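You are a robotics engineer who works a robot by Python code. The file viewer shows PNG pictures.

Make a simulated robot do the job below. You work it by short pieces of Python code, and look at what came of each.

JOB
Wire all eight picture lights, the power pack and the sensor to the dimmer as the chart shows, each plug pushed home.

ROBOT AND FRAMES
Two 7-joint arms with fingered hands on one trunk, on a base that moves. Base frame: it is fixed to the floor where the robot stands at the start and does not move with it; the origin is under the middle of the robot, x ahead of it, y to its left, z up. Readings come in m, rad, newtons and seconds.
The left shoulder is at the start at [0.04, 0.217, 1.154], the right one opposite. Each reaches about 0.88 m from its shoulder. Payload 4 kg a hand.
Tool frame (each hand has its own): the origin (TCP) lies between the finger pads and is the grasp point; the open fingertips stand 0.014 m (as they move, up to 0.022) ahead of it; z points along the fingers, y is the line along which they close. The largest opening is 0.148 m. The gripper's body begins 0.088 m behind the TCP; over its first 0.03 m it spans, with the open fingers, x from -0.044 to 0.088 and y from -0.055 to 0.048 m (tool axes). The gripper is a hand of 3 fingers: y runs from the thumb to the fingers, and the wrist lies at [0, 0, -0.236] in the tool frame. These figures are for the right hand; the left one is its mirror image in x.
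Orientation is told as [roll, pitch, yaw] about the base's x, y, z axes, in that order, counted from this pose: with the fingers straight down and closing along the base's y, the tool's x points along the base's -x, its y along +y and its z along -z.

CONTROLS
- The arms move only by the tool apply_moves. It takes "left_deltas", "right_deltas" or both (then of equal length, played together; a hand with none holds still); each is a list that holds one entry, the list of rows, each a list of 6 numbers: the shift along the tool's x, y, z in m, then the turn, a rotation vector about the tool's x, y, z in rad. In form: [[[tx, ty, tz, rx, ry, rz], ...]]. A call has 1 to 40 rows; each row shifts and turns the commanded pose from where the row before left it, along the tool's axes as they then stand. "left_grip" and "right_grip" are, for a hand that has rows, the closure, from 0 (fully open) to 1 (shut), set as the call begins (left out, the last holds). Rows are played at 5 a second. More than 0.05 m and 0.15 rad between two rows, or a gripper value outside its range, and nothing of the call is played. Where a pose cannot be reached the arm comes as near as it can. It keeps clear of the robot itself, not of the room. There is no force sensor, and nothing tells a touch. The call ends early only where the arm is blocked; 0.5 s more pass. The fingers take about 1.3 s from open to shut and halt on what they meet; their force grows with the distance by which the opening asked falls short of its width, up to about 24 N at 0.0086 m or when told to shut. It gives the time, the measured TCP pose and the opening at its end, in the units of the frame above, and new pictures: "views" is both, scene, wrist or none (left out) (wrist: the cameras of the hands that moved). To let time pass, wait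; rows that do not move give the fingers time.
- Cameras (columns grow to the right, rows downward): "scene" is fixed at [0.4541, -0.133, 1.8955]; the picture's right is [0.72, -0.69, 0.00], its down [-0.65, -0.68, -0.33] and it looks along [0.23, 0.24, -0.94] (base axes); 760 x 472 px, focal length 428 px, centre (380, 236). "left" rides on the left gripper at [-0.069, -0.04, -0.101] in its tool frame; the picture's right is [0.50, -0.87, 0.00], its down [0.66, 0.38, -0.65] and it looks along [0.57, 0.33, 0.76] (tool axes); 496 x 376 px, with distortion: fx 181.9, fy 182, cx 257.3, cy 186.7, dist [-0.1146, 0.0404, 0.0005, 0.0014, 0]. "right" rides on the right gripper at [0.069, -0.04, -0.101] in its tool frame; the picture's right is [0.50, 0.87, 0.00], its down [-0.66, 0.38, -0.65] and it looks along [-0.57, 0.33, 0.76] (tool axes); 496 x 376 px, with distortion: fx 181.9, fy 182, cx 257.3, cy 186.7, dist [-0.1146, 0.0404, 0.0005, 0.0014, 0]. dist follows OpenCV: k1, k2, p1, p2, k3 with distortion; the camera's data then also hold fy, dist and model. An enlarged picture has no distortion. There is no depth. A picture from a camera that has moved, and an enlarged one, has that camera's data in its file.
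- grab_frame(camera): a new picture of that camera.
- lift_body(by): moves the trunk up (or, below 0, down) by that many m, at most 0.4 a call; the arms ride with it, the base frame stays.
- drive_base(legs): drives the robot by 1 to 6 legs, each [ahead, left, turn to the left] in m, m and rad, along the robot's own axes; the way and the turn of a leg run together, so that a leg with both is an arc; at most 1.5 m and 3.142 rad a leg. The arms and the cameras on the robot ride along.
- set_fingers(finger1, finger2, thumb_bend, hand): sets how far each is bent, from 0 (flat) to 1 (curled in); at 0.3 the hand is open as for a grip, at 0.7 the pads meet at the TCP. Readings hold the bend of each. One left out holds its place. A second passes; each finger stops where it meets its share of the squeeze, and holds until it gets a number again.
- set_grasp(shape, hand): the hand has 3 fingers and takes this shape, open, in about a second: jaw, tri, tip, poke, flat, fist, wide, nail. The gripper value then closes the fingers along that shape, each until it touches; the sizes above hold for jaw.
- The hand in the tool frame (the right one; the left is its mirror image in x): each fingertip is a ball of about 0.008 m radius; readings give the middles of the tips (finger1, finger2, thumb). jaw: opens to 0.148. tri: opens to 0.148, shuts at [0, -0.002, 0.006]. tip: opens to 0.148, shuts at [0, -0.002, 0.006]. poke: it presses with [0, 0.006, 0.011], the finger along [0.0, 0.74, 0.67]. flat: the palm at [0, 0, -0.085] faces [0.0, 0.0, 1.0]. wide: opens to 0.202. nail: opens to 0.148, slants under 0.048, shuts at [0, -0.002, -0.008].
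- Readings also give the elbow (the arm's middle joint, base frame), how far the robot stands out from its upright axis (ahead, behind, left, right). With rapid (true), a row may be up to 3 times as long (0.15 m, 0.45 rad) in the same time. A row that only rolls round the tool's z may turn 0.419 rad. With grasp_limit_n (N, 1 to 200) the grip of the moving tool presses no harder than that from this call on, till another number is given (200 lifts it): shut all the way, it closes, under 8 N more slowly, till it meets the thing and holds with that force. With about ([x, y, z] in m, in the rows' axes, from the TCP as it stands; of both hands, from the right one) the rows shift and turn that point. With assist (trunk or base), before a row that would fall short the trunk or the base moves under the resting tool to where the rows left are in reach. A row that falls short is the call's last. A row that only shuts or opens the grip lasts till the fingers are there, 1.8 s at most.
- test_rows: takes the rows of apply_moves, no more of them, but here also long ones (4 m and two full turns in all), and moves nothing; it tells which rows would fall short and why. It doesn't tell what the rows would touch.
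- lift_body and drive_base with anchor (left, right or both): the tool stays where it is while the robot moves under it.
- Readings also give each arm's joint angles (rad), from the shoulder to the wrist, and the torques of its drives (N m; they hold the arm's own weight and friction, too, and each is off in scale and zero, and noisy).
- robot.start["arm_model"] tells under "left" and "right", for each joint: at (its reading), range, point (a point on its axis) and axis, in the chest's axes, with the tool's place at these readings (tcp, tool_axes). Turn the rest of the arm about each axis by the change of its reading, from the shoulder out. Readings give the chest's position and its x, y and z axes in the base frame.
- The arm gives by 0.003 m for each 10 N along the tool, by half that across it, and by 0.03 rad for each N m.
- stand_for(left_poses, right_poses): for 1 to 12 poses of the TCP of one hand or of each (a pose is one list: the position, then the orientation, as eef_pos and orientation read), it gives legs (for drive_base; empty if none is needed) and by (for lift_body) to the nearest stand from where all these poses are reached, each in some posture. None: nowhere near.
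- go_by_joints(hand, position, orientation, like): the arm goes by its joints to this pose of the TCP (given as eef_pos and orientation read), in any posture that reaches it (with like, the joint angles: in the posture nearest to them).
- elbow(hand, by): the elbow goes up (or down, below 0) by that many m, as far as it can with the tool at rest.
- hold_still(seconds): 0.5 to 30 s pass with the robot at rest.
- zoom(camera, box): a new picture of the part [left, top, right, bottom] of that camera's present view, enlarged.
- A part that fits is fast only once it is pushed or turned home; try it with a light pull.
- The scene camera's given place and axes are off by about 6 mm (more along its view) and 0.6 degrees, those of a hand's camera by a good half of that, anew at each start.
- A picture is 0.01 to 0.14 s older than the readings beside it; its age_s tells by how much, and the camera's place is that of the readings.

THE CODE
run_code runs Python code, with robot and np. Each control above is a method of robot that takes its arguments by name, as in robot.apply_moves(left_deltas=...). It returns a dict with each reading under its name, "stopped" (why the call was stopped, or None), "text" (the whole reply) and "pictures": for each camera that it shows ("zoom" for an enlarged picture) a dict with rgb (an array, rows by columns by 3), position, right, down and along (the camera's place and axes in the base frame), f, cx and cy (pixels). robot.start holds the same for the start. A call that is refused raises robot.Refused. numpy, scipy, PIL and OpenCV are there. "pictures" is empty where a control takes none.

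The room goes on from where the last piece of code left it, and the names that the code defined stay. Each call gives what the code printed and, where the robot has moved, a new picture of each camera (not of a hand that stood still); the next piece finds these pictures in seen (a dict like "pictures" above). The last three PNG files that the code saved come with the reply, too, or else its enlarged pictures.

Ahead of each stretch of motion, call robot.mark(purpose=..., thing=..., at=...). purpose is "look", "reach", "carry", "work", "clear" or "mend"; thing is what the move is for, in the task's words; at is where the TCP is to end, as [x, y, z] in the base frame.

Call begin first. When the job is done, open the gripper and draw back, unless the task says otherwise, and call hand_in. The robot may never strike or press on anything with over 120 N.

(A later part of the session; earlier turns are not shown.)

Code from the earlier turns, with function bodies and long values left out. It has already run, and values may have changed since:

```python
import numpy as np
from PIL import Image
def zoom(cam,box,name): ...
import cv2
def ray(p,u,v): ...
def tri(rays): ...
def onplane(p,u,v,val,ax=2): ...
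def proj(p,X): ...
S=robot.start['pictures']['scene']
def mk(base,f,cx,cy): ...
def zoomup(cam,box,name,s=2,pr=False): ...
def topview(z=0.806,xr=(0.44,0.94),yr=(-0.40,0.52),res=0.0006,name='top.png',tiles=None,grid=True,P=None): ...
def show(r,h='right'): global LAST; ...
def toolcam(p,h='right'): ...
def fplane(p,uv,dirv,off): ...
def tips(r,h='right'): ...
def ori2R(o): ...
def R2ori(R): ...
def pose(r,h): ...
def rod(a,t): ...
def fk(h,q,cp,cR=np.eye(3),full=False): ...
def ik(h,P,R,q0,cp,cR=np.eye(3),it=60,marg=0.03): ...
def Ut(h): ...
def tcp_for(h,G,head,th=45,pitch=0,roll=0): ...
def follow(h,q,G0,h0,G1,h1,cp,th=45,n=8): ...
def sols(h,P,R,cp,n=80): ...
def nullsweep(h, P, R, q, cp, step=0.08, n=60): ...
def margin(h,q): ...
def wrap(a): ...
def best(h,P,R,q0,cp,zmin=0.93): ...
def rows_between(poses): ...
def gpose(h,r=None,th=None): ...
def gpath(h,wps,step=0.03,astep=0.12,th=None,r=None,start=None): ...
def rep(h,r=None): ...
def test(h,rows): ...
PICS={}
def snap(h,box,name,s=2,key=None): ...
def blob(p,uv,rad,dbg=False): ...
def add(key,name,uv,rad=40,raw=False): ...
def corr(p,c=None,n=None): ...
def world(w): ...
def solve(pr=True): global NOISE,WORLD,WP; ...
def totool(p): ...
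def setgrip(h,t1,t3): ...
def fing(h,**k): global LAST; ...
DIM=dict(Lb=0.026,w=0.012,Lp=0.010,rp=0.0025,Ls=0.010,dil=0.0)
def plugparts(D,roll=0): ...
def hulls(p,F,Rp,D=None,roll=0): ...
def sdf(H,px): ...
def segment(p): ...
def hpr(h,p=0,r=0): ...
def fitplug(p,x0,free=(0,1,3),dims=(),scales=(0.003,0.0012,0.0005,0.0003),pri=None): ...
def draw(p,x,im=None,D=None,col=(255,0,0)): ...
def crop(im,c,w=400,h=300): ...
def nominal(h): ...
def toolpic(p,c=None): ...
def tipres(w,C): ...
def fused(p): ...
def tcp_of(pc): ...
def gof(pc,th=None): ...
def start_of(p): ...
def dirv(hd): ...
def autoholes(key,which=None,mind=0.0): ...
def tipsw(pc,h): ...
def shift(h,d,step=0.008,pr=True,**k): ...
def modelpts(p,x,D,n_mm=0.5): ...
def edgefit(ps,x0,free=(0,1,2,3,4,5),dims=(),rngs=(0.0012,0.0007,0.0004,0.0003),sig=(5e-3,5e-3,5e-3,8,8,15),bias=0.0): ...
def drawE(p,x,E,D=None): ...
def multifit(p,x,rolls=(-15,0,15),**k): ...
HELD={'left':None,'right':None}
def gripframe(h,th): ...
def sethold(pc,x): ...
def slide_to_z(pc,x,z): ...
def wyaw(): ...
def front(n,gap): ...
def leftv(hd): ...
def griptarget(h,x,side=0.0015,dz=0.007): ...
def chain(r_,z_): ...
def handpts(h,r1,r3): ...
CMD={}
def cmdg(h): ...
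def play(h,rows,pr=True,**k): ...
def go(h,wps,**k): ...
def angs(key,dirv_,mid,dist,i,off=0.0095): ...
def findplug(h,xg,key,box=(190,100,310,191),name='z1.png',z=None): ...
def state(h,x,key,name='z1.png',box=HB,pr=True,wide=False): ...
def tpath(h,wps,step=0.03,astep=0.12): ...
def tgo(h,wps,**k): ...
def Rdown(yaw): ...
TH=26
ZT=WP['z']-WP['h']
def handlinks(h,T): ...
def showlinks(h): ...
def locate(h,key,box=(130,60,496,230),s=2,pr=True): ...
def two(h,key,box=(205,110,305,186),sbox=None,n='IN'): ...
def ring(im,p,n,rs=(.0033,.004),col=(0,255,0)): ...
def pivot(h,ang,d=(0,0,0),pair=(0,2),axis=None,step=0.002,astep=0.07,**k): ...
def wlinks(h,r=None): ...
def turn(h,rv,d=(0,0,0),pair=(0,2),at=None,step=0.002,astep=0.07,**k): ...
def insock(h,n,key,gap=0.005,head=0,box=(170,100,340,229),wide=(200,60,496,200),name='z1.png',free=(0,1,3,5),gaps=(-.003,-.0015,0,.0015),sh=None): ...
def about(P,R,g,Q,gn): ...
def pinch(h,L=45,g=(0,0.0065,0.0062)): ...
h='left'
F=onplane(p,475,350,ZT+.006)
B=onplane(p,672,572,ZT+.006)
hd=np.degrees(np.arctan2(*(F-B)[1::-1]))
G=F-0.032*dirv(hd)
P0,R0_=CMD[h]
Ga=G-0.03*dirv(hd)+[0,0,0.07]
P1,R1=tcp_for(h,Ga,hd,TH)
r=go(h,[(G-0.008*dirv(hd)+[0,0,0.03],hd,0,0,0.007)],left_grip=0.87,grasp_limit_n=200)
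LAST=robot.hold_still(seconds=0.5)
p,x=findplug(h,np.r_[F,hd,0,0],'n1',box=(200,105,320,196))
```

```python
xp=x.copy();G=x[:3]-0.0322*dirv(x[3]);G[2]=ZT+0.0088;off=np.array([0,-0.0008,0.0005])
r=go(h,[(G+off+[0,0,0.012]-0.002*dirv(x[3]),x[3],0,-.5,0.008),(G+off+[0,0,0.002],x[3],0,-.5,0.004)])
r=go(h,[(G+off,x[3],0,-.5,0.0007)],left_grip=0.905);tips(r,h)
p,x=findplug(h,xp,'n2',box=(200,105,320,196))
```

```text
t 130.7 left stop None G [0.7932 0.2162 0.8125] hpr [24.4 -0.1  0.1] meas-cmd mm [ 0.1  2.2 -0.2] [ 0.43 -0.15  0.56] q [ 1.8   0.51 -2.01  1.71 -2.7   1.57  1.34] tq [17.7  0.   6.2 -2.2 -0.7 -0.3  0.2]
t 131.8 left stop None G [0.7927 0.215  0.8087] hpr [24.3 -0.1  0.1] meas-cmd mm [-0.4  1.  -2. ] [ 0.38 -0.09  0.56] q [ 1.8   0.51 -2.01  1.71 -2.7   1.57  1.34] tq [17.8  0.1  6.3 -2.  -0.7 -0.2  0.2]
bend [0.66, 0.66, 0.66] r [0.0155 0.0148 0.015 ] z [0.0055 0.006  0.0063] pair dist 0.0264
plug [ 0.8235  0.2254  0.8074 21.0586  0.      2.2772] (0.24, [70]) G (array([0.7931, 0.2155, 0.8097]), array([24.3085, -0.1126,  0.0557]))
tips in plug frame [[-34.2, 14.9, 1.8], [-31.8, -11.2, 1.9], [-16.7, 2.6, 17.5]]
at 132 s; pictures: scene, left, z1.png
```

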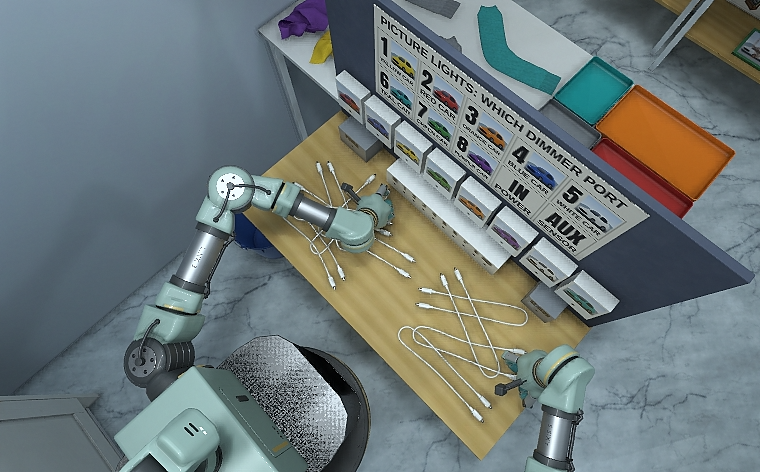

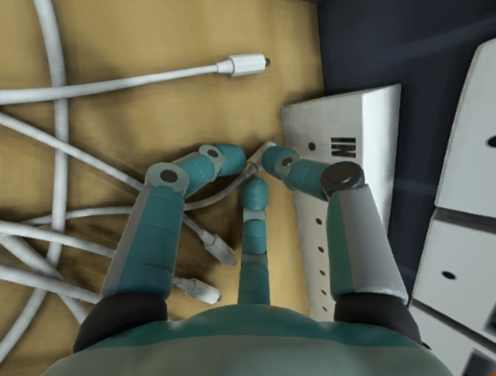

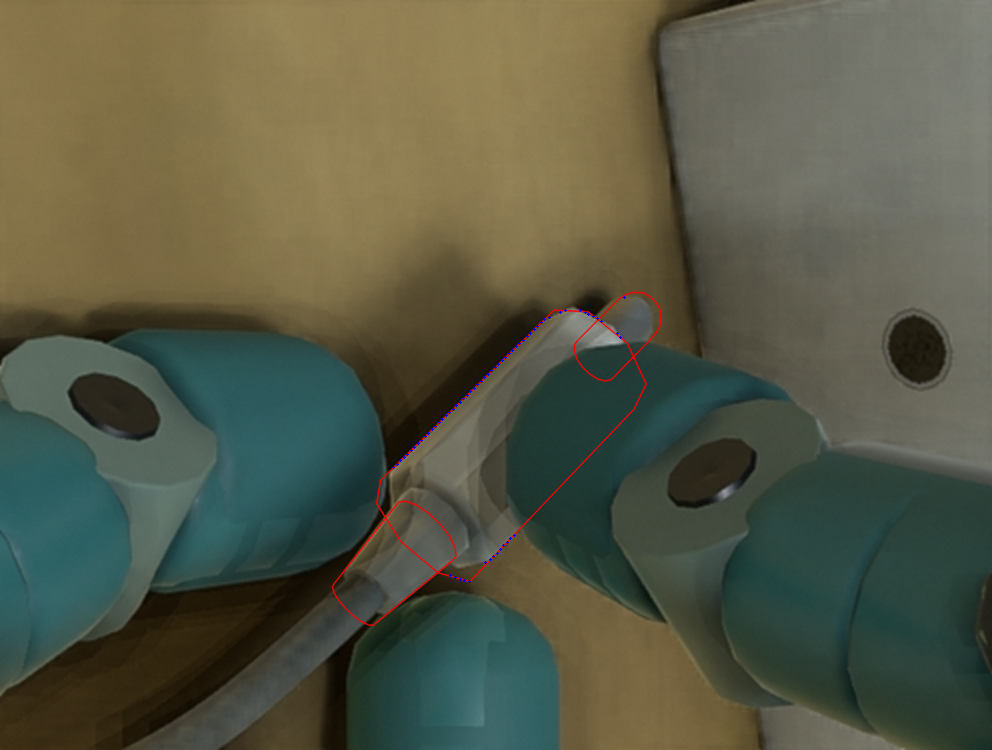

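```python
r=fing(h,finger1=0.8,finger2=0.8);print(r['left_fingertips'])
p,x=state(h,x,'n3',box=(220,120,300,181))
```

```text
bend [0.71, 0.71, 0.66] r [0.0089 0.0081 0.015 ] z [0.0027 0.0031 0.0063] pair dist 0.0195
[[-0.0087, 0.0021, 0.0027], [0.0081, 0.0009, 0.0031], [-0.0001, -0.015, 0.0063]]
n3 plug [ 0.8188  0.2279  0.8138 29.015  11.745  -7.5507] (0.53, [41]) G [0.793  0.2155 0.8096] [24.3 -0.1  0.1]
   tips [[-0.0087, 0.0021, 0.0027], [0.0081, 0.0009, 0.0031], [-0.0001, -0.015, 0.0063]] in plug frame [[-26.9, 10.3, -4.1], [-27.3, -6.5, -3.7], [-15.3, 0.5, 8.0]]
at 133 s; pictures: scene, left, z1.png
```

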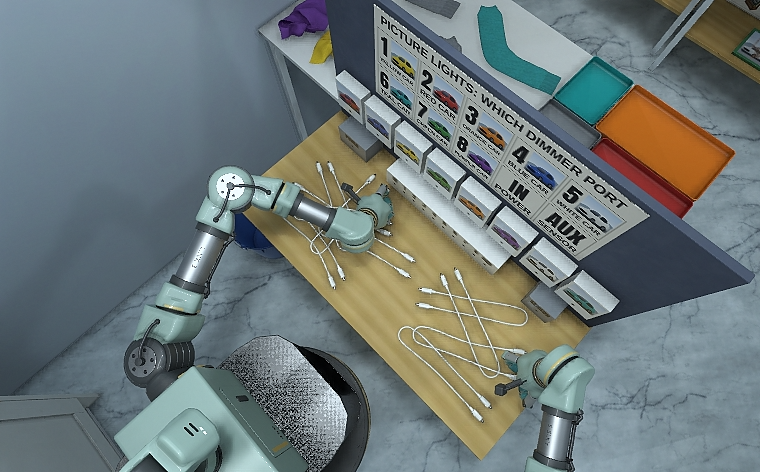

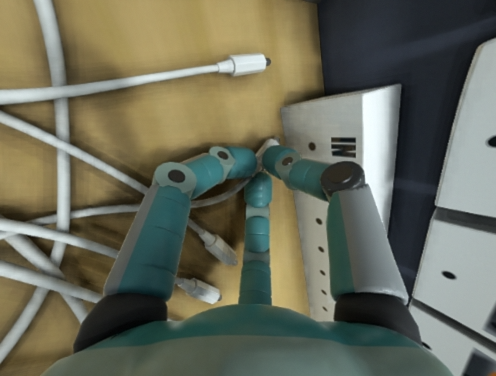

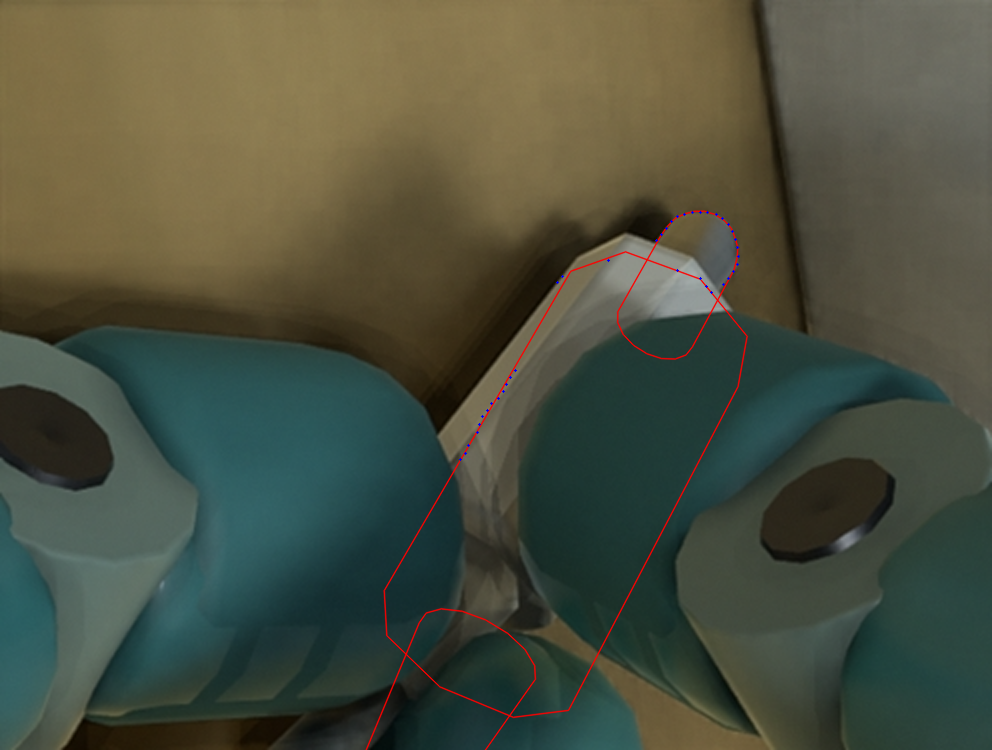

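```python
Gc,ec=cmdg(h)
r=go(h,[(Gc+[-0.002,0,0.012],ec[0],0,ec[2],0.004)]);print(r['left_fingertips'])
p=fused(snap(h,(220,120,300,181),'z1.png',s=2,key='n4'))
uv=proj(corr(dict(S,hand='scene')),WORLD['IN'])[0]
b=snap('scene',[uv[0]-50,uv[1]-25,uv[0]+20,uv[1]+25],'z2.png',s=1)
```

```text
t 134.4 left stop None G [0.7908 0.2167 0.8228] hpr [24.3 -0.1 -0.1] meas-cmd mm [-0.3  2.7  0.1] [ 0.38 -0.09  0.44] q [ 1.82  0.52 -2.    1.72 -2.68  1.58  1.33] tq [18.8 -0.1  6.5 -1.5 -0.7 -0.2  0.2]
[[-0.0087, 0.0021, 0.0027], [0.0081, 0.0009, 0.0031], [-0.0001, -0.015, 0.0063]]
at 134 s; pictures: scene, left, z1.png, z2.png
```

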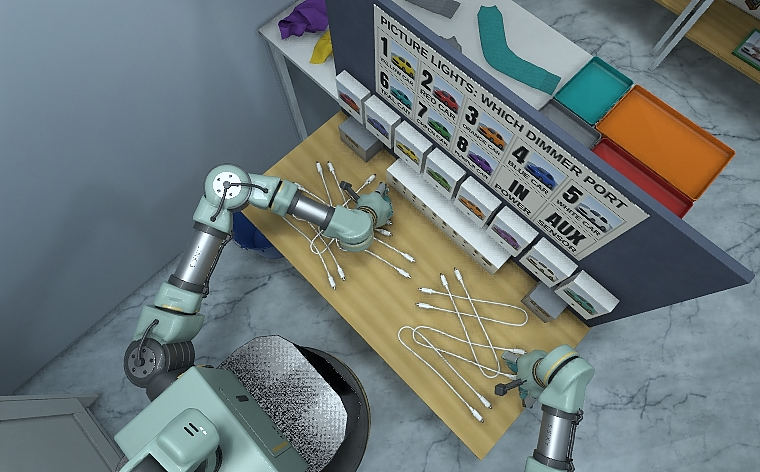

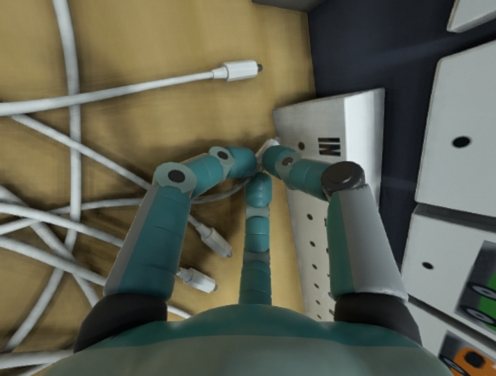

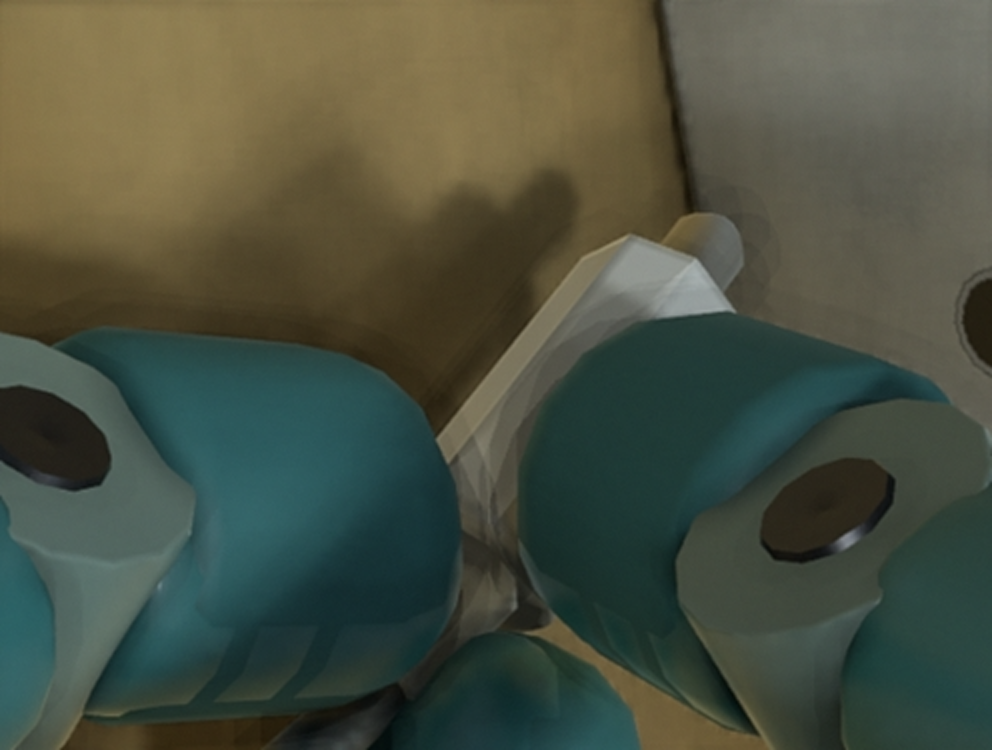

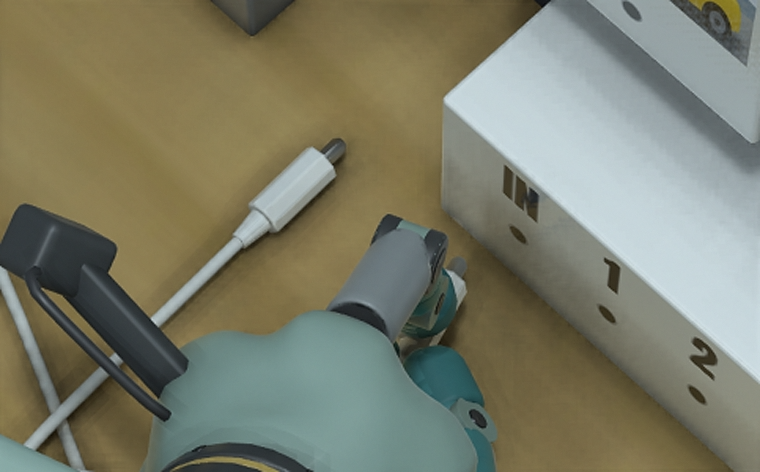

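```python
b=snap('scene',[uv[0]-14,uv[1]-6,uv[0]+6,uv[1]+13],None,s=1,key='n4s');print(b['rgb'].shape,b['f'])
pc=corr(b);p=fused(PICS['n4'])
o,d=ray(p,705,250);Tw=tipsw(p,h);gm=(Tw[0]+Tw[1])/2;print('chord',gm,'thumb',Tw[2])
im=b['rgb'].copy()
for t in np.arange(0.146,0.166,0.002):
    X=o+d*t;u=proj(pc,X)[0];cv2.circle(im,tuple(u.astype(int)),2,(255,0,0),-1);print(round(t,3),X.round(4),u.round(),np.linalg.norm(X-gm).round(4),round(DIM['rp']*p['f']/((X-o)@p['along']),1))
Image.fromarray(im).save('z1.png')
```

```text
(472, 760, 3) 6854.4
chord [0.7915 0.2176 0.8282] thumb [0.8044 0.2232 0.8375]
0.146 [0.8243 0.232  0.8235] [316. 229.] 0.0362 39.8
0.148 [0.8257 0.2317 0.8221] [323. 229.] 0.0375 39.3
0.15 [0.827  0.2313 0.8206] [330. 229.] 0.0388 38.7
0.152 [0.8284 0.231  0.8192] [337. 229.] 0.0403 38.2
0.154 [0.8297 0.2306 0.8177] [344. 229.] 0.0417 37.7
0.156 [0.831  0.2303 0.8163] [350. 229.] 0.0432 37.3
0.158 [0.8324 0.2299 0.8149] [357. 229.] 0.0448 36.8
0.16 [0.8337 0.2296 0.8134] [364. 229.] 0.0463 36.3
0.162 [0.8351 0.2292 0.812 ] [371. 229.] 0.048 35.9
0.164 [0.8364 0.2289 0.8106] [378. 229.] 0.0496 35.4
0.166 [0.8378 0.2285 0.8091] [385. 229.] 0.0513 35.0
at 134 s; pictures: z1.png
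```

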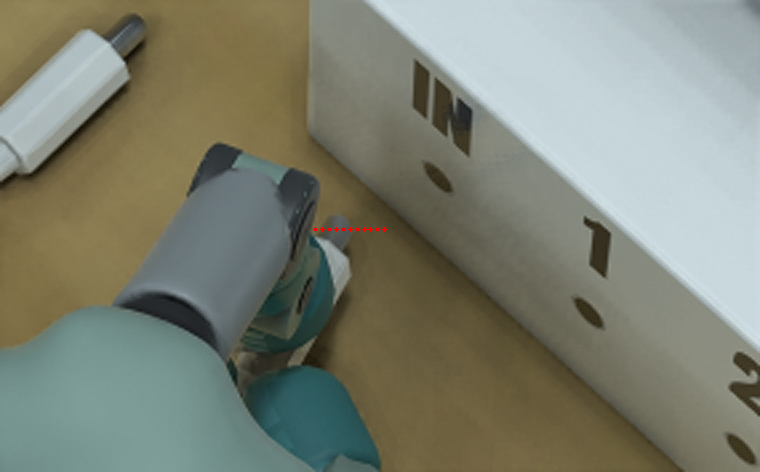

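```python
Tp=o+d*0.1515
for dz in (0.0,0.002):
    A=gm-[0,0,dz];u=(Tp-A)/np.linalg.norm(Tp-A);x0=np.r_[Tp-u*(DIM['Lp']-DIM['rp']),np.degrees(np.arctan2(u[1],u[0])),-np.degrees(np.arcsin(u[2])),0]
    x,D,e,E=multifit(p,x0,rolls=(-20,-10,0,10,20),sig=(1e-3,1e-3,1e-3,3,3,20));print(x0,x,e[:2]);print(((tipsw(p,h)-x[:3])@hpr(x[3],x[4])*1000).round(1).tolist())
Image.fromarray(drawE(p,x,E[0])).save('z1.png');Image.fromarray(draw(pc,x)).save('z2.png')
```

```text
[ 0.8218  0.2288  0.821  20.2352 12.5474  0.    ] [  0.8233   0.2281   0.8192  21.9037  10.1867 -13.7676] (0.21, [75])
[[-35.4, 10.5, 2.5], [-33.7, -6.2, 3.3], [-22.3, 2.5, 14.5]]
[ 0.8218  0.2288  0.8207 20.2352  9.7152  0.    ] [  0.8233   0.2281   0.8192  21.9071  10.1773 -13.7869] (0.21, [75])
[[-35.4, 10.5, 2.5], [-33.7, -6.2, 3.4], [-22.3, 2.5, 14.5]]
at 134 s; pictures: z1.png, z2.png
```

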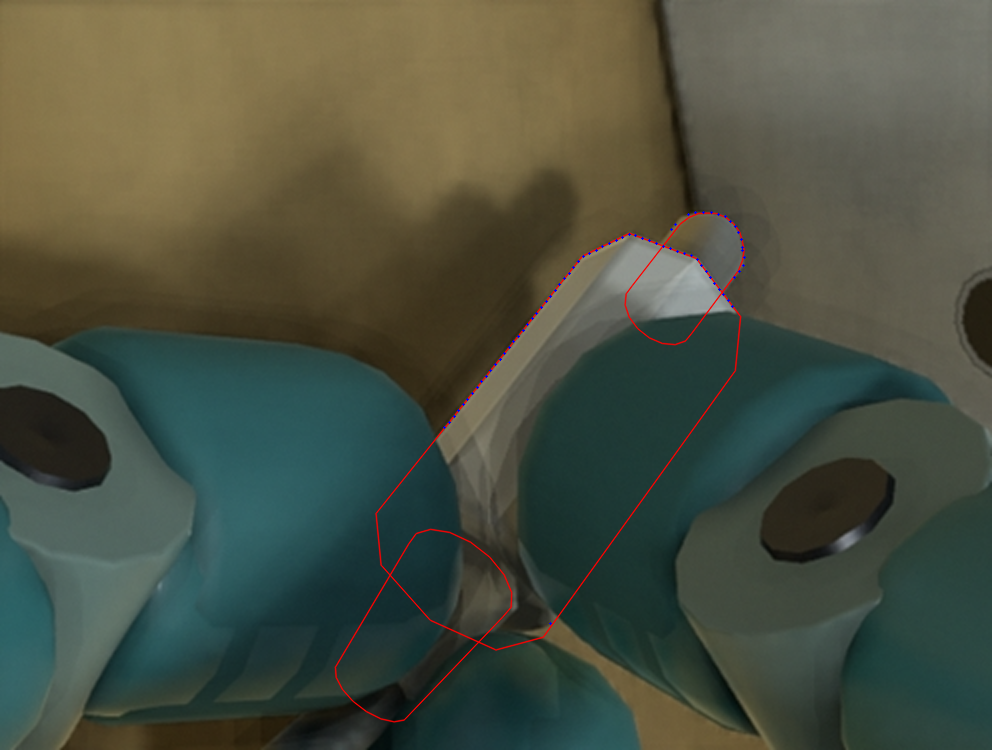

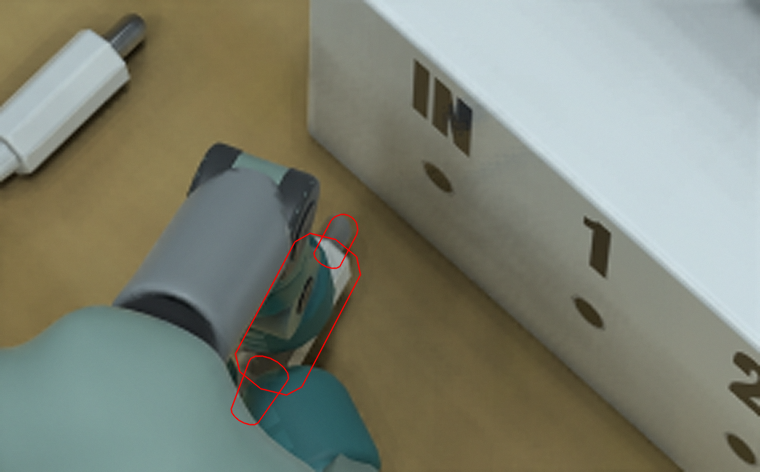

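```python
def slide(pc,x,dd):
    x=np.array(x,float);v=x[:3]-pc['position'];x[:3]+=dd*v/np.linalg.norm(v);return x
x=slide(p,x,-0.0022);print(((tipsw(p,h)-x[:3])@hpr(x[3],x[4])*1000).round(1).tolist())
sethold(p,x);ROLL={'left':x[5]}
robot.mark(purpose='carry',thing='plug to the IN port',at=[float(v) for v in tcp_for(h,front('IN',0.005),wyaw(),TH)[0]])
r=go(h,[(front('IN',0.005)+[0,-0.0005,0],wyaw(),0,0,0.005)],astep=0.08)
def held_x(pc):
    G,e=gof(pc);return np.r_[G,e[0],e[1],e[2]+ROLL[pc['hand']]]
def check(h,n,key,box=(225,110,315,178),wide=(230,40,400,330),scene=True,fit=True):
    sh,q=locate(h,key+'w',box=wide)
    p=fused(snap(h,box,None,s=2,key=key));p['position']=p['position']+sh;x0=held_x(p);x=x0
    if fit:
        x,D,e,E=edgefit(p,x0,sig=(1e-3,1e-3,1e-3,2,2,10));x=slide(p,x,np.linalg.norm(x0[:3]-p['position'])-np.linalg.norm(x[:3]-p['position']))
        print('fit-held mm/deg',((x-x0)*[1e3,1e3,1e3,1,1,1]).round(1),e[:2])
    W=hpr(wyaw());tip=x[:3]+hpr(x[3],x[4])[:,0]*DIM['Lp']
    print('tip-socket',((tip-WORLD[n])@W*1000).round(1),'F-socket',((x[:3]-WORLD[n])@W*1000).round(1),'head,pitch',round(x[3]-wyaw(),1),round(x[4],1))
    im=ring(draw(p,x),p,n);im=cv2.resize(im,(624,472),interpolation=cv2.INTER_AREA)
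    if scene:
        uv=proj(corr(dict(S,hand='scene')),WORLD[n])[0];b=corr(snap('scene',[uv[0]-22,uv[1]-12,uv[0]+14,uv[1]+16],None,s=1,key=key+'s'))
        im=np.hstack([im,ring(draw(b,x),b,n)[:,:]])
    Image.fromarray(im).save('z1.png');return p,x
p,x=check(h,'IN','n5')
```

```text
[[-33.9, 9.6, 1.1], [-32.2, -7.2, 2.0], [-20.9, 1.6, 13.2]]
t 136.3 left stop None G [0.8283 0.2239 0.829 ] hpr [1.7 0.3 0. ] meas-cmd mm [-1.8  2.1 -0.3] [1.05 0.33 0.  ] q [ 1.97  0.61 -2.33  1.89 -2.87  1.11  1.6 ] tq [17.2 -1.2  5.9 -2.1 -0.5  0.   0.1]
holes ['IN', '3', '5', 'yellow', 'green', 'orange', 'purple'] shift mm [ 0.2  1.  -0.7] cost 6.2
fit-held mm/deg [ 0.   0.7 -0.4  1.5  0.9  0.6] (0.33, [73])
tip-socket [-5.4  3.9 -2. ] F-socket [-14.7   3.5  -1.8] head,pitch 2.6 1.3
at 136 s; pictures: scene, left, z1.png
```

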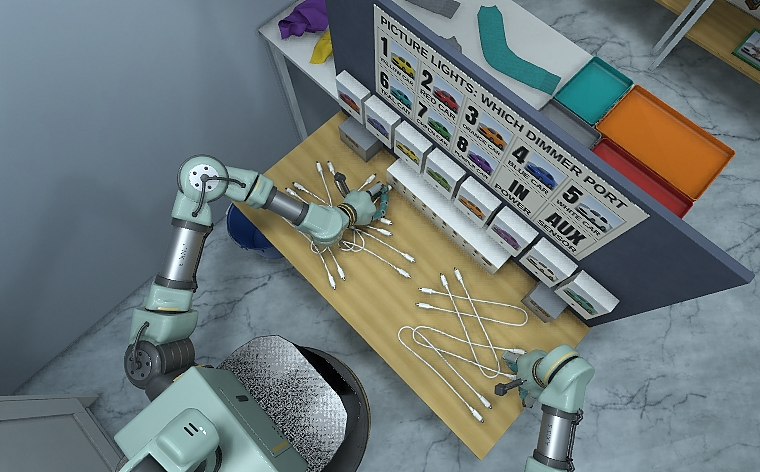

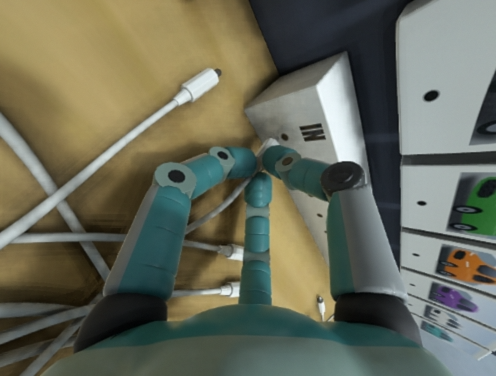

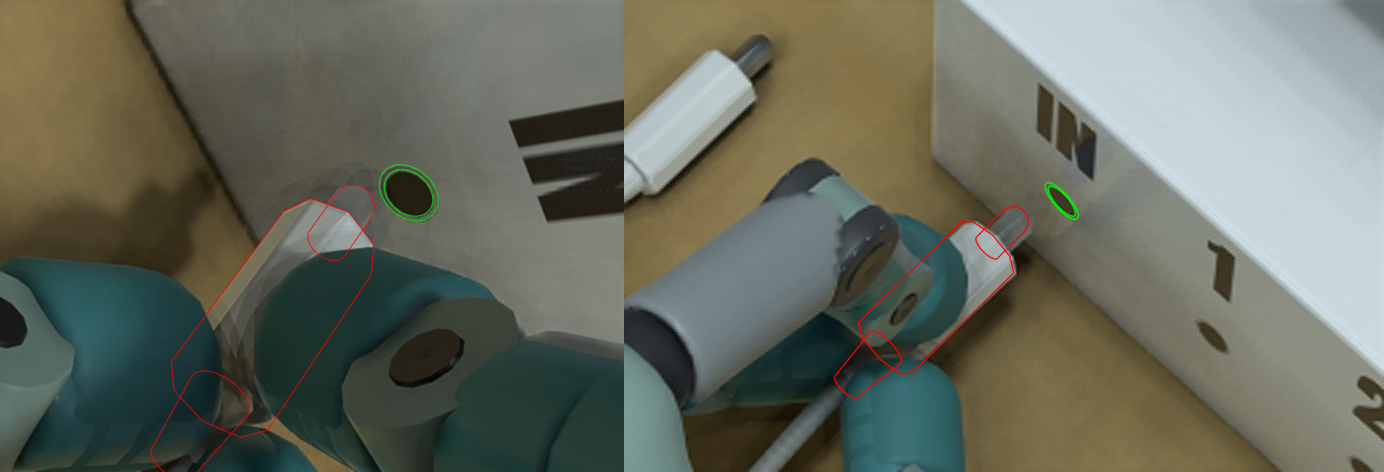

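```python
def correct(h,x,n,gaps,step=0.003,extra=(0,0,0),**k):
    """move so that the measured plug pose x becomes square to socket n, at the tip gaps given in turn"""
    Gc,ec=cmdg(h);de=np.array([wyaw()-x[3],-x[4]])
    return go(h,[(Gc+front(n,g)-x[:3]+np.array(extra),ec[0]+de[0],ec[1]+de[1],ec[2],step) for g in np.atleast_1d(gaps)],**k)
robot.mark(purpose='work',thing='plug into the IN port',at=[float(v) for v in tcp_for(h,front('IN',-0.009),wyaw(),TH)[0]])
r=correct(h,x,'IN',0.0015)
p,x=check(h,'IN','n6')
```

```text
t 137.2 left stop None G [0.8311 0.2234 0.8302] hpr [0.7 0.3 0.4] meas-cmd mm [-3.2  5.  -0.9] [2.6  1.57 0.4 ] q [ 2.02  0.57 -2.42  1.88 -2.88  1.04  1.7 ] tq [16.5 -1.5  6.  -2.8 -0.6  0.1  0.1]
holes ['IN', '3', '7', 'yellow', 'green', 'orange', 'purple', 'white'] shift mm [-0.5  1.2 -0.5] cost 15.1
fit-held mm/deg [ 0.1  1.  -0.5  1.8  0.6  1.7] (0.17, [78])
tip-socket [-3.7  3.1 -0.6] F-socket [-13.    2.9  -0.5] head,pitch 1.8 0.8
at 138 s; pictures: scene, z1.png
```

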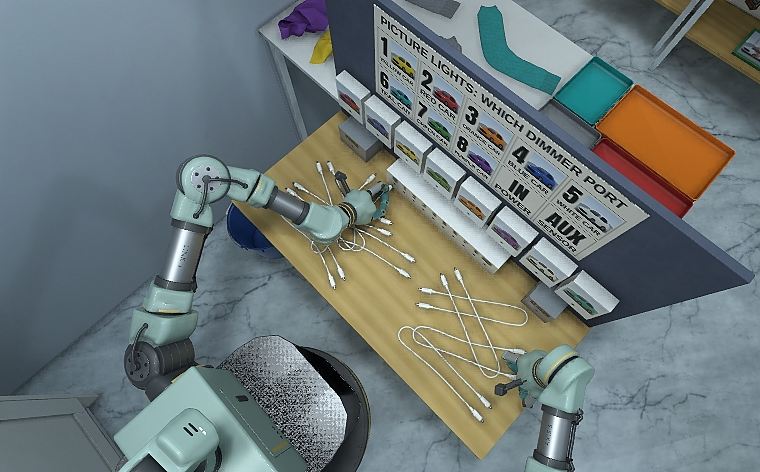

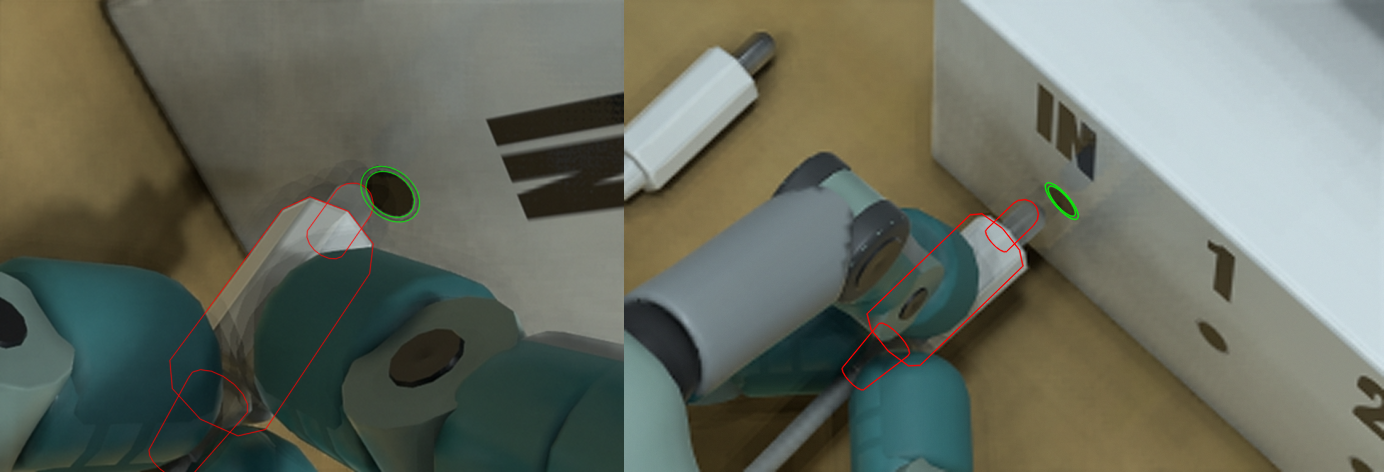

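```python
cp=np.array(LAST['chest position']);np.set_printoptions(suppress=True,precision=3,linewidth=160)
P,R=CMD['left'];L=nullsweep('left',P,R,LAST['left_joint angles'],cp,step=0.15,n=25)
L=sorted(L,key=lambda q:q[2])
for q in L[::2]:print(q,fk('left',q,cp,full=True)[2][3],round(margin('left',q),2))
```

```text
[ 2.058  0.523 -2.535  1.871 -2.946  0.932  1.861] [0.469 0.382 1.148] -0.08
[ 1.995  0.591 -2.413  1.871 -2.928  0.991  1.709] [0.466 0.401 1.127] -0.07
[ 1.893  0.669 -2.237  1.871 -2.922  1.072  1.52 ] [0.462 0.422 1.096] -0.06
[ 1.774  0.727 -2.05   1.871 -2.933  1.155  1.346] [0.458 0.437 1.063] -0.07
[ 1.643  0.766 -1.854  1.871 -2.957  1.236  1.185] [0.453 0.447 1.03 ] -0.09
[ 1.505  0.784 -1.654  1.871 -2.99   1.315  1.033] [0.449 0.451 0.997] -0.13
[ 1.365  0.783 -1.454  1.871 -3.033  1.392  0.884] [0.445 0.451 0.964] -0.17
[ 1.227  0.761 -1.254  1.871 -3.084  1.469  0.735] [0.442 0.446 0.931] -0.22
[ 1.098  0.719 -1.059  1.871 -3.144  1.545  0.581] [0.438 0.435 0.898] -0.28
[ 0.981  0.656 -0.872  1.871 -3.215  1.621  0.419] [0.434 0.419 0.865] -0.35
[ 0.88   0.573 -0.694  1.871 -3.296  1.695  0.248] [0.43  0.396 0.834] -0.43
[ 0.799  0.473 -0.527  1.871 -3.387  1.763  0.068] [0.427 0.367 0.805] -0.52
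[ 0.738  0.356 -0.37   1.871 -3.485  1.821 -0.118] [0.425 0.332 0.781] -0.62
[ 0.697  0.227 -0.22   1.871 -3.586  1.866 -0.309] [0.423 0.29  0.763] -0.72
at 138 s; pictures: none, as the robot has not moved
```

```python
for ro in(0,-10,-15,-20,-25):
    P,R=tcp_for('left',front('IN',-0.009),wyaw(),TH,0,ro);L=sorted(nullsweep('left',P,R,LAST['left_joint angles'],cp,step=0.15,n=12),key=lambda q:q[2])
    print(ro,[ (round(q[2],2),round(q[4],2)) for q in L[::3]])
```

```text
0 [(np.float64(-2.54), np.float64(-2.86)), (np.float64(-2.33), np.float64(-2.85)), (np.float64(-2.05), np.float64(-2.88)), (np.float64(-1.76), np.float64(-2.94)), (np.float64(-1.46), np.float64(-3.02))]
-10 [(np.float64(-2.54), np.float64(-2.91)), (np.float64(-2.33), np.float64(-2.86)), (np.float64(-2.06), np.float64(-2.84)), (np.float64(-1.76), np.float64(-2.86)), (np.float64(-1.46), np.float64(-2.91)), (np.float64(-1.16), np.float64(-2.98))]
-15 [(np.float64(-2.53), np.float64(-2.95)), (np.float64(-2.29), np.float64(-2.86)), (np.float64(-2.01), np.float64(-2.83)), (np.float64(-1.72), np.float64(-2.83)), (np.float64(-1.41), np.float64(-2.86)), (np.float64(-1.11), np.float64(-2.92))]
-20 [(np.float64(-2.54), np.float64(-3.02)), (np.float64(-2.33), np.float64(-2.9)), (np.float64(-2.07), np.float64(-2.83)), (np.float64(-1.77), np.float64(-2.8)), (np.float64(-1.47), np.float64(-2.81)), (np.float64(-1.17), np.float64(-2.85))]
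-25 [(np.float64(-2.54), np.float64(-3.09)), (np.float64(-2.36), np.float64(-2.96)), (np.float64(-2.11), np.float64(-2.84)), (np.float64(-1.83), np.float64(-2.78)), (np.float64(-1.53), np.float64(-2.77)), (np.float64(-1.23), np.float64(-2.78))]
at 138 s; pictures: none, as the robot has not moved
```

```python
def j5(dc=(0,0,0),hd=0,pi_=0,ro=0,gap=0.002):
    P,R=tcp_for('left',front('IN',gap),wyaw()+hd,TH,pi_,ro);L=sorted(nullsweep('left',P,R,LAST['left_joint angles'],cp+np.array(dc),step=0.15,n=8),key=lambda q:q[2])
    return [(float(round(q[2],2)),float(round(q[4],2))) for q in L[::3]]
print('0',j5());print('up3',j5((0,0,.03)));print('dn3',j5((0,0,-.03)));print('back3',j5((-.03,0,0)));print('left3',j5((0,.03,0)));print('hd-4',j5(hd=-4));print('pitch+4',j5(pi_=4));print('pitch-4',j5(pi_=-4))
```

```text
0 [(-2.54, -2.88), (-2.33, -2.88), (-2.06, -2.91), (-1.76, -2.96)]
up3 [(-2.54, -2.97), (-2.33, -2.96), (-2.05, -2.98), (-1.76, -3.03)]
dn3 [(-2.54, -2.79), (-2.34, -2.79), (-2.06, -2.83), (-1.77, -2.89)]
back3 [(-2.54, -2.81), (-2.32, -2.8), (-2.04, -2.84), (-1.75, -2.9)]
left3 [(-2.54, -2.86), (-2.31, -2.87), (-2.04, -2.92), (-1.76, -2.99)]
hd-4 [(-2.54, -2.91), (-2.33, -2.88), (-2.06, -2.88), (-1.76, -2.91)]
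pitch+4 [(-2.51, -2.71), (-2.26, -2.72), (-1.98, -2.78), (-1.69, -2.86)]
pitch-4 [(-2.54, -3.04), (-2.33, -3.03), (-2.05, -3.05), (-1.75, -3.09)]
at 138 s; pictures: none, as the robot has not moved
```

```python
def correct(h,x,n,gaps,step=0.003,extra=(0,0,0),keep=1.0,pitch=0,head=0,roll=None,**k):
    """move so that the measured plug pose x becomes square to socket n, at the tip gaps given in turn; keep = share of the present lag that is kept"""
    Gc,ec=cmdg(h);Gm,em=gpose(h);Gc=Gm+keep*(Gc-Gm);ro=ec[2] if roll is None else roll;ec=em+keep*(ec-em);de=np.array([wyaw()+head-x[3],pitch-x[4]])
    return go(h,[(Gc+front(n,g)-x[:3]+np.array(extra),ec[0]+de[0],ec[1]+de[1],ro,step) for g in np.atleast_1d(gaps)],**k)
r=correct(h,x,'IN',0.0015,keep=0.25,pitch=1.7)
p,x=check(h,'IN','n7')
```

```text
t 138.5 left stop None G [0.832 0.224 0.831] hpr [0.6 2.4 0.4] meas-cmd mm [-2.   4.7  0.3] [2.37 1.65 0.43] q [ 2.02  0.58 -2.39  1.86 -2.79  1.01  1.62] tq [16.5 -0.6  6.1 -2.8 -0.5 -0.1  0.1]
holes ['IN', '3', '7', 'yellow', 'green', 'orange', 'purple', 'white'] shift mm [-0.3  1.1 -0.6] cost 10.8
fit-held mm/deg [ 0.2  1.2 -0.6  1.9  0.2  1.6] (0.29, [80])
tip-socket [-2.9  4.2 -1. ] F-socket [-12.2   3.9  -0.6] head,pitch 1.9 2.6
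at 139 s; pictures: scene, z1.png
```

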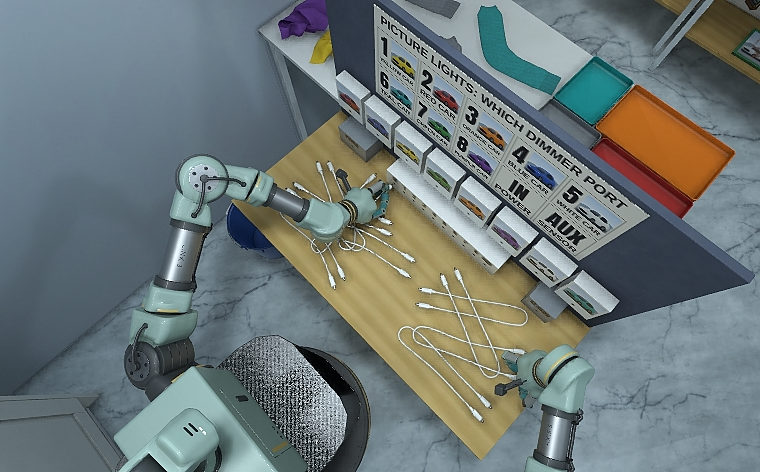

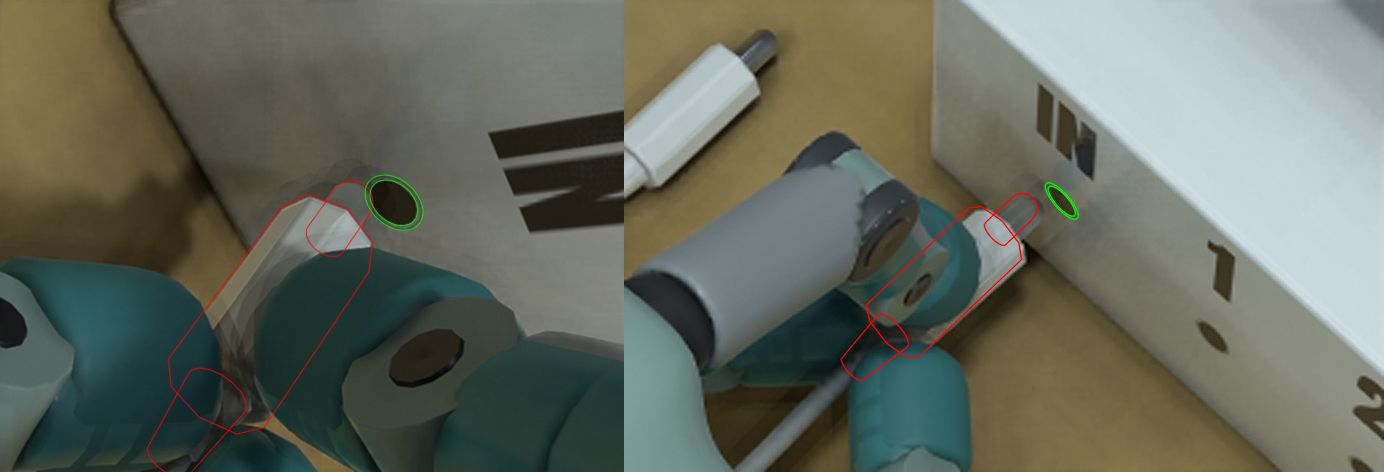

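```python
CMD[h]=pose(LAST,h)
r=correct(h,x,'IN',0.0012,pitch=2.0,head=0.5);print(r['text'][:300])
p,x=check(h,'IN','n8')
```

```text
t 139.8 left stop None G [0.834 0.22  0.83 ] hpr [-0.5  1.8  0.5] meas-cmd mm [-0.1  0.2 -2.3] [ 0.23 -0.    0.08] q [ 1.99  0.6  -2.34  1.86 -2.8   1.03  1.56] tq [17.  -0.4  6.2 -2.2 -0.7  0.   0.2]
time_s: 139.8
left_eef_pos: [0.7999, 0.2215, 0.835]
left_orientation: [-0.934, -0.003, 1.603]
left_finger_gap: 0.0041
left_shape: fingers
left_bend: [0.71, 0.71, 0.66]
left_fingertips: [[-0.0087, 0.0021, 0.0027], [0.0081, 0.0009, 0.0031], [-0.0001, -0.015, 0.0063]]
left_joint angles: [1.993, 0.604, 
holes ['IN', '3', 'yellow', 'green', 'orange', 'purple'] shift mm [-0.7  0.7 -0. ] cost 3.4
fit-held mm/deg [ 0.2  1.2 -0.6  2.1  0.3  2.3] (0.24, [80])
tip-socket [-1.1  0.5 -0.3] F-socket [-10.5   0.3   0. ] head,pitch 0.9 2.0
at 140 s; pictures: scene, left, z1.png
```

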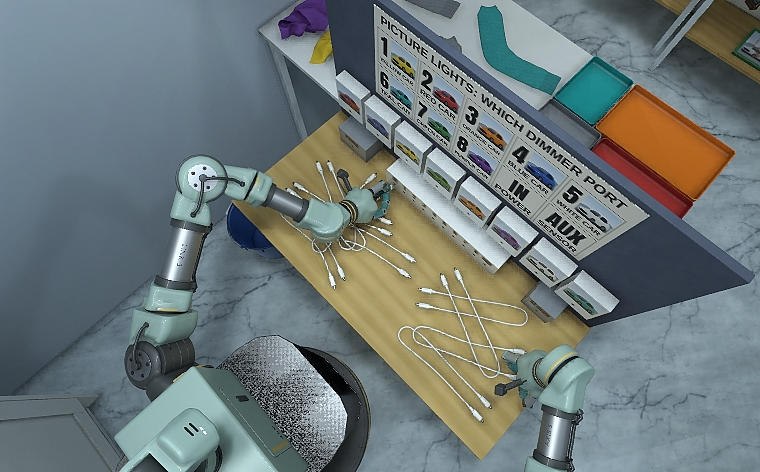

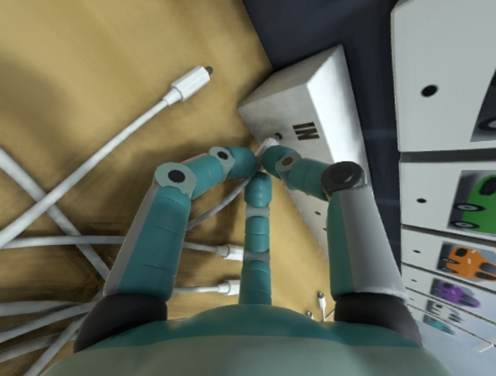

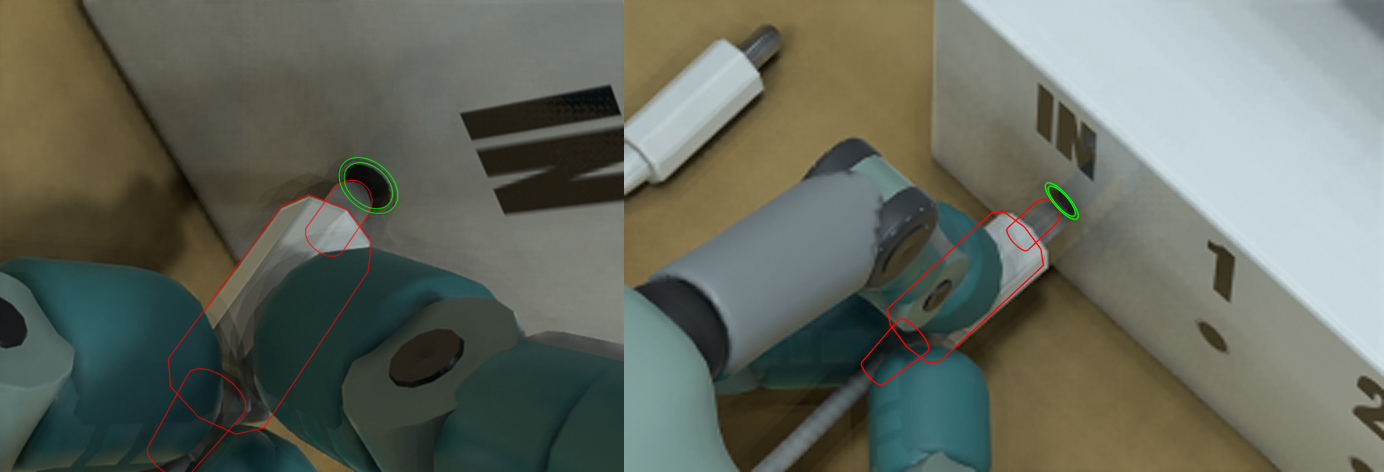

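```python
r=correct(h,x,'IN',[-0.008],step=0.002,pitch=1.0,head=0.5,extra=(0,0,0.0004));print(r['left_fingertips'])
p,x=check(h,'IN','n9')
```

```text
t 141.2 left stop None G [0.84  0.219 0.831] hpr [-0.9  0.8  0.4] meas-cmd mm [-3.5 -1.1 -1.5] [ 0.27  0.05 -0.05] q [ 1.9   0.65 -2.21  1.84 -2.84  1.08  1.45] tq [17.9 -1.   7.4 -4.4 -1.5 -0.2  0.2]
[[-0.0087, 0.0029, 0.0028], [0.0079, 0.0019, 0.0026], [-0.0001, -0.015, 0.0063]]
holes ['2', '3', 'yellow', 'green', 'orange', 'purple'] shift mm [-0.6  1.3 -0.9] cost 3.6
fit-held mm/deg [ -0.4  -0.2  -0.3  -1.6   3.  -17.8] (1.09, [46])
tip-socket [ 4.2 -2.2  0.4] F-socket [-5.1 -1.7  1. ] head,pitch -3.2 3.7
at 141 s; pictures: scene, left, z1.png
```

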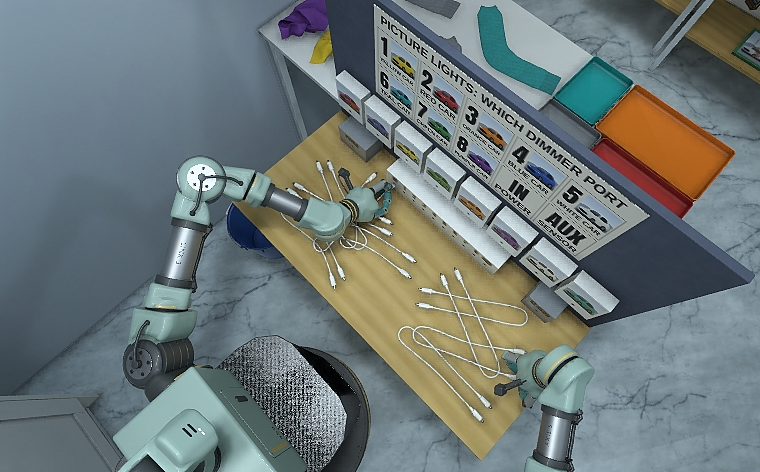

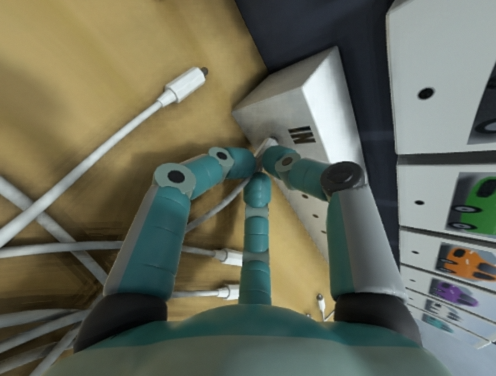

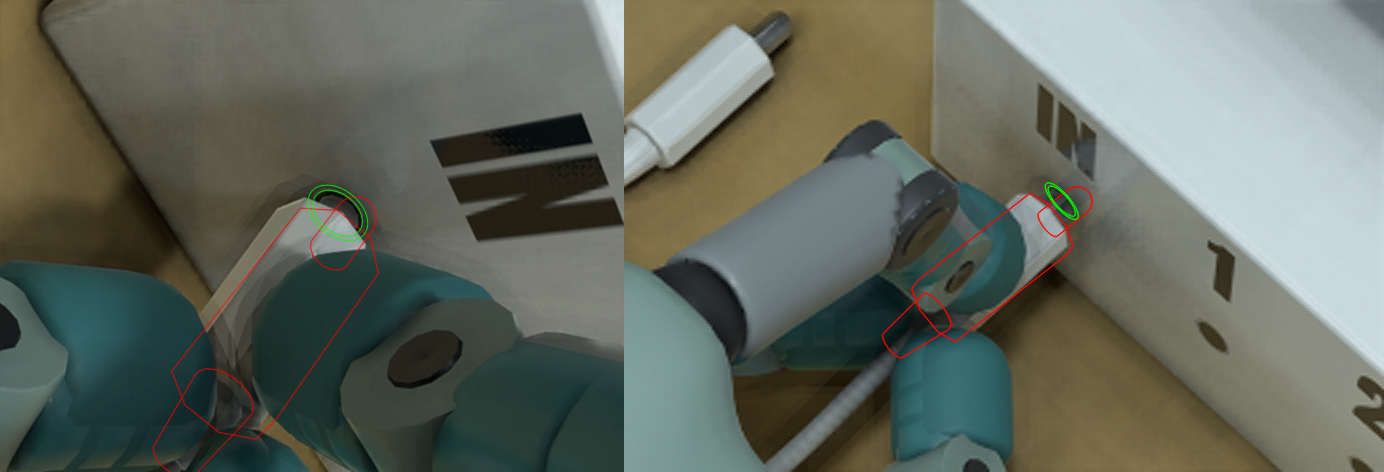

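```python
def nudge(h,d,step=0.002,**k):
    Gc,ec=cmdg(h);r=go(h,[(Gc+hpr(wyaw())@np.array(d,float),ec[0],ec[1],ec[2],step)],**k);print(r[h+'_fingertips']);return r
r=nudge(h,(0.004,0.0008,0))
p,x=check(h,'IN','n10',fit=False)
```

```text
t 142.3 left stop None G [0.844 0.22  0.831] hpr [-1.2  0.8  0.4] meas-cmd mm [-3.5 -1.2 -1.4] [ 0.04 -0.    0.01] q [ 1.9   0.65 -2.2   1.82 -2.83  1.07  1.44] tq [18.3 -1.   7.4 -4.6 -1.6 -0.3  0.2]
[[-0.0082, 0.0046, 0.0033], [0.0078, 0.0033, 0.0028], [-0.0001, -0.015, 0.0063]]
holes ['1', '2', '3', '4', '6', 'yellow', 'green', 'orange', 'purple'] shift mm [-0.1  0.8  0.1] cost 20.9
tip-socket [ 9.1 -1.9  1.3] F-socket [-0.2 -1.6  1.5] head,pitch -1.8 0.8
at 143 s; pictures: scene, left, z1.png
```

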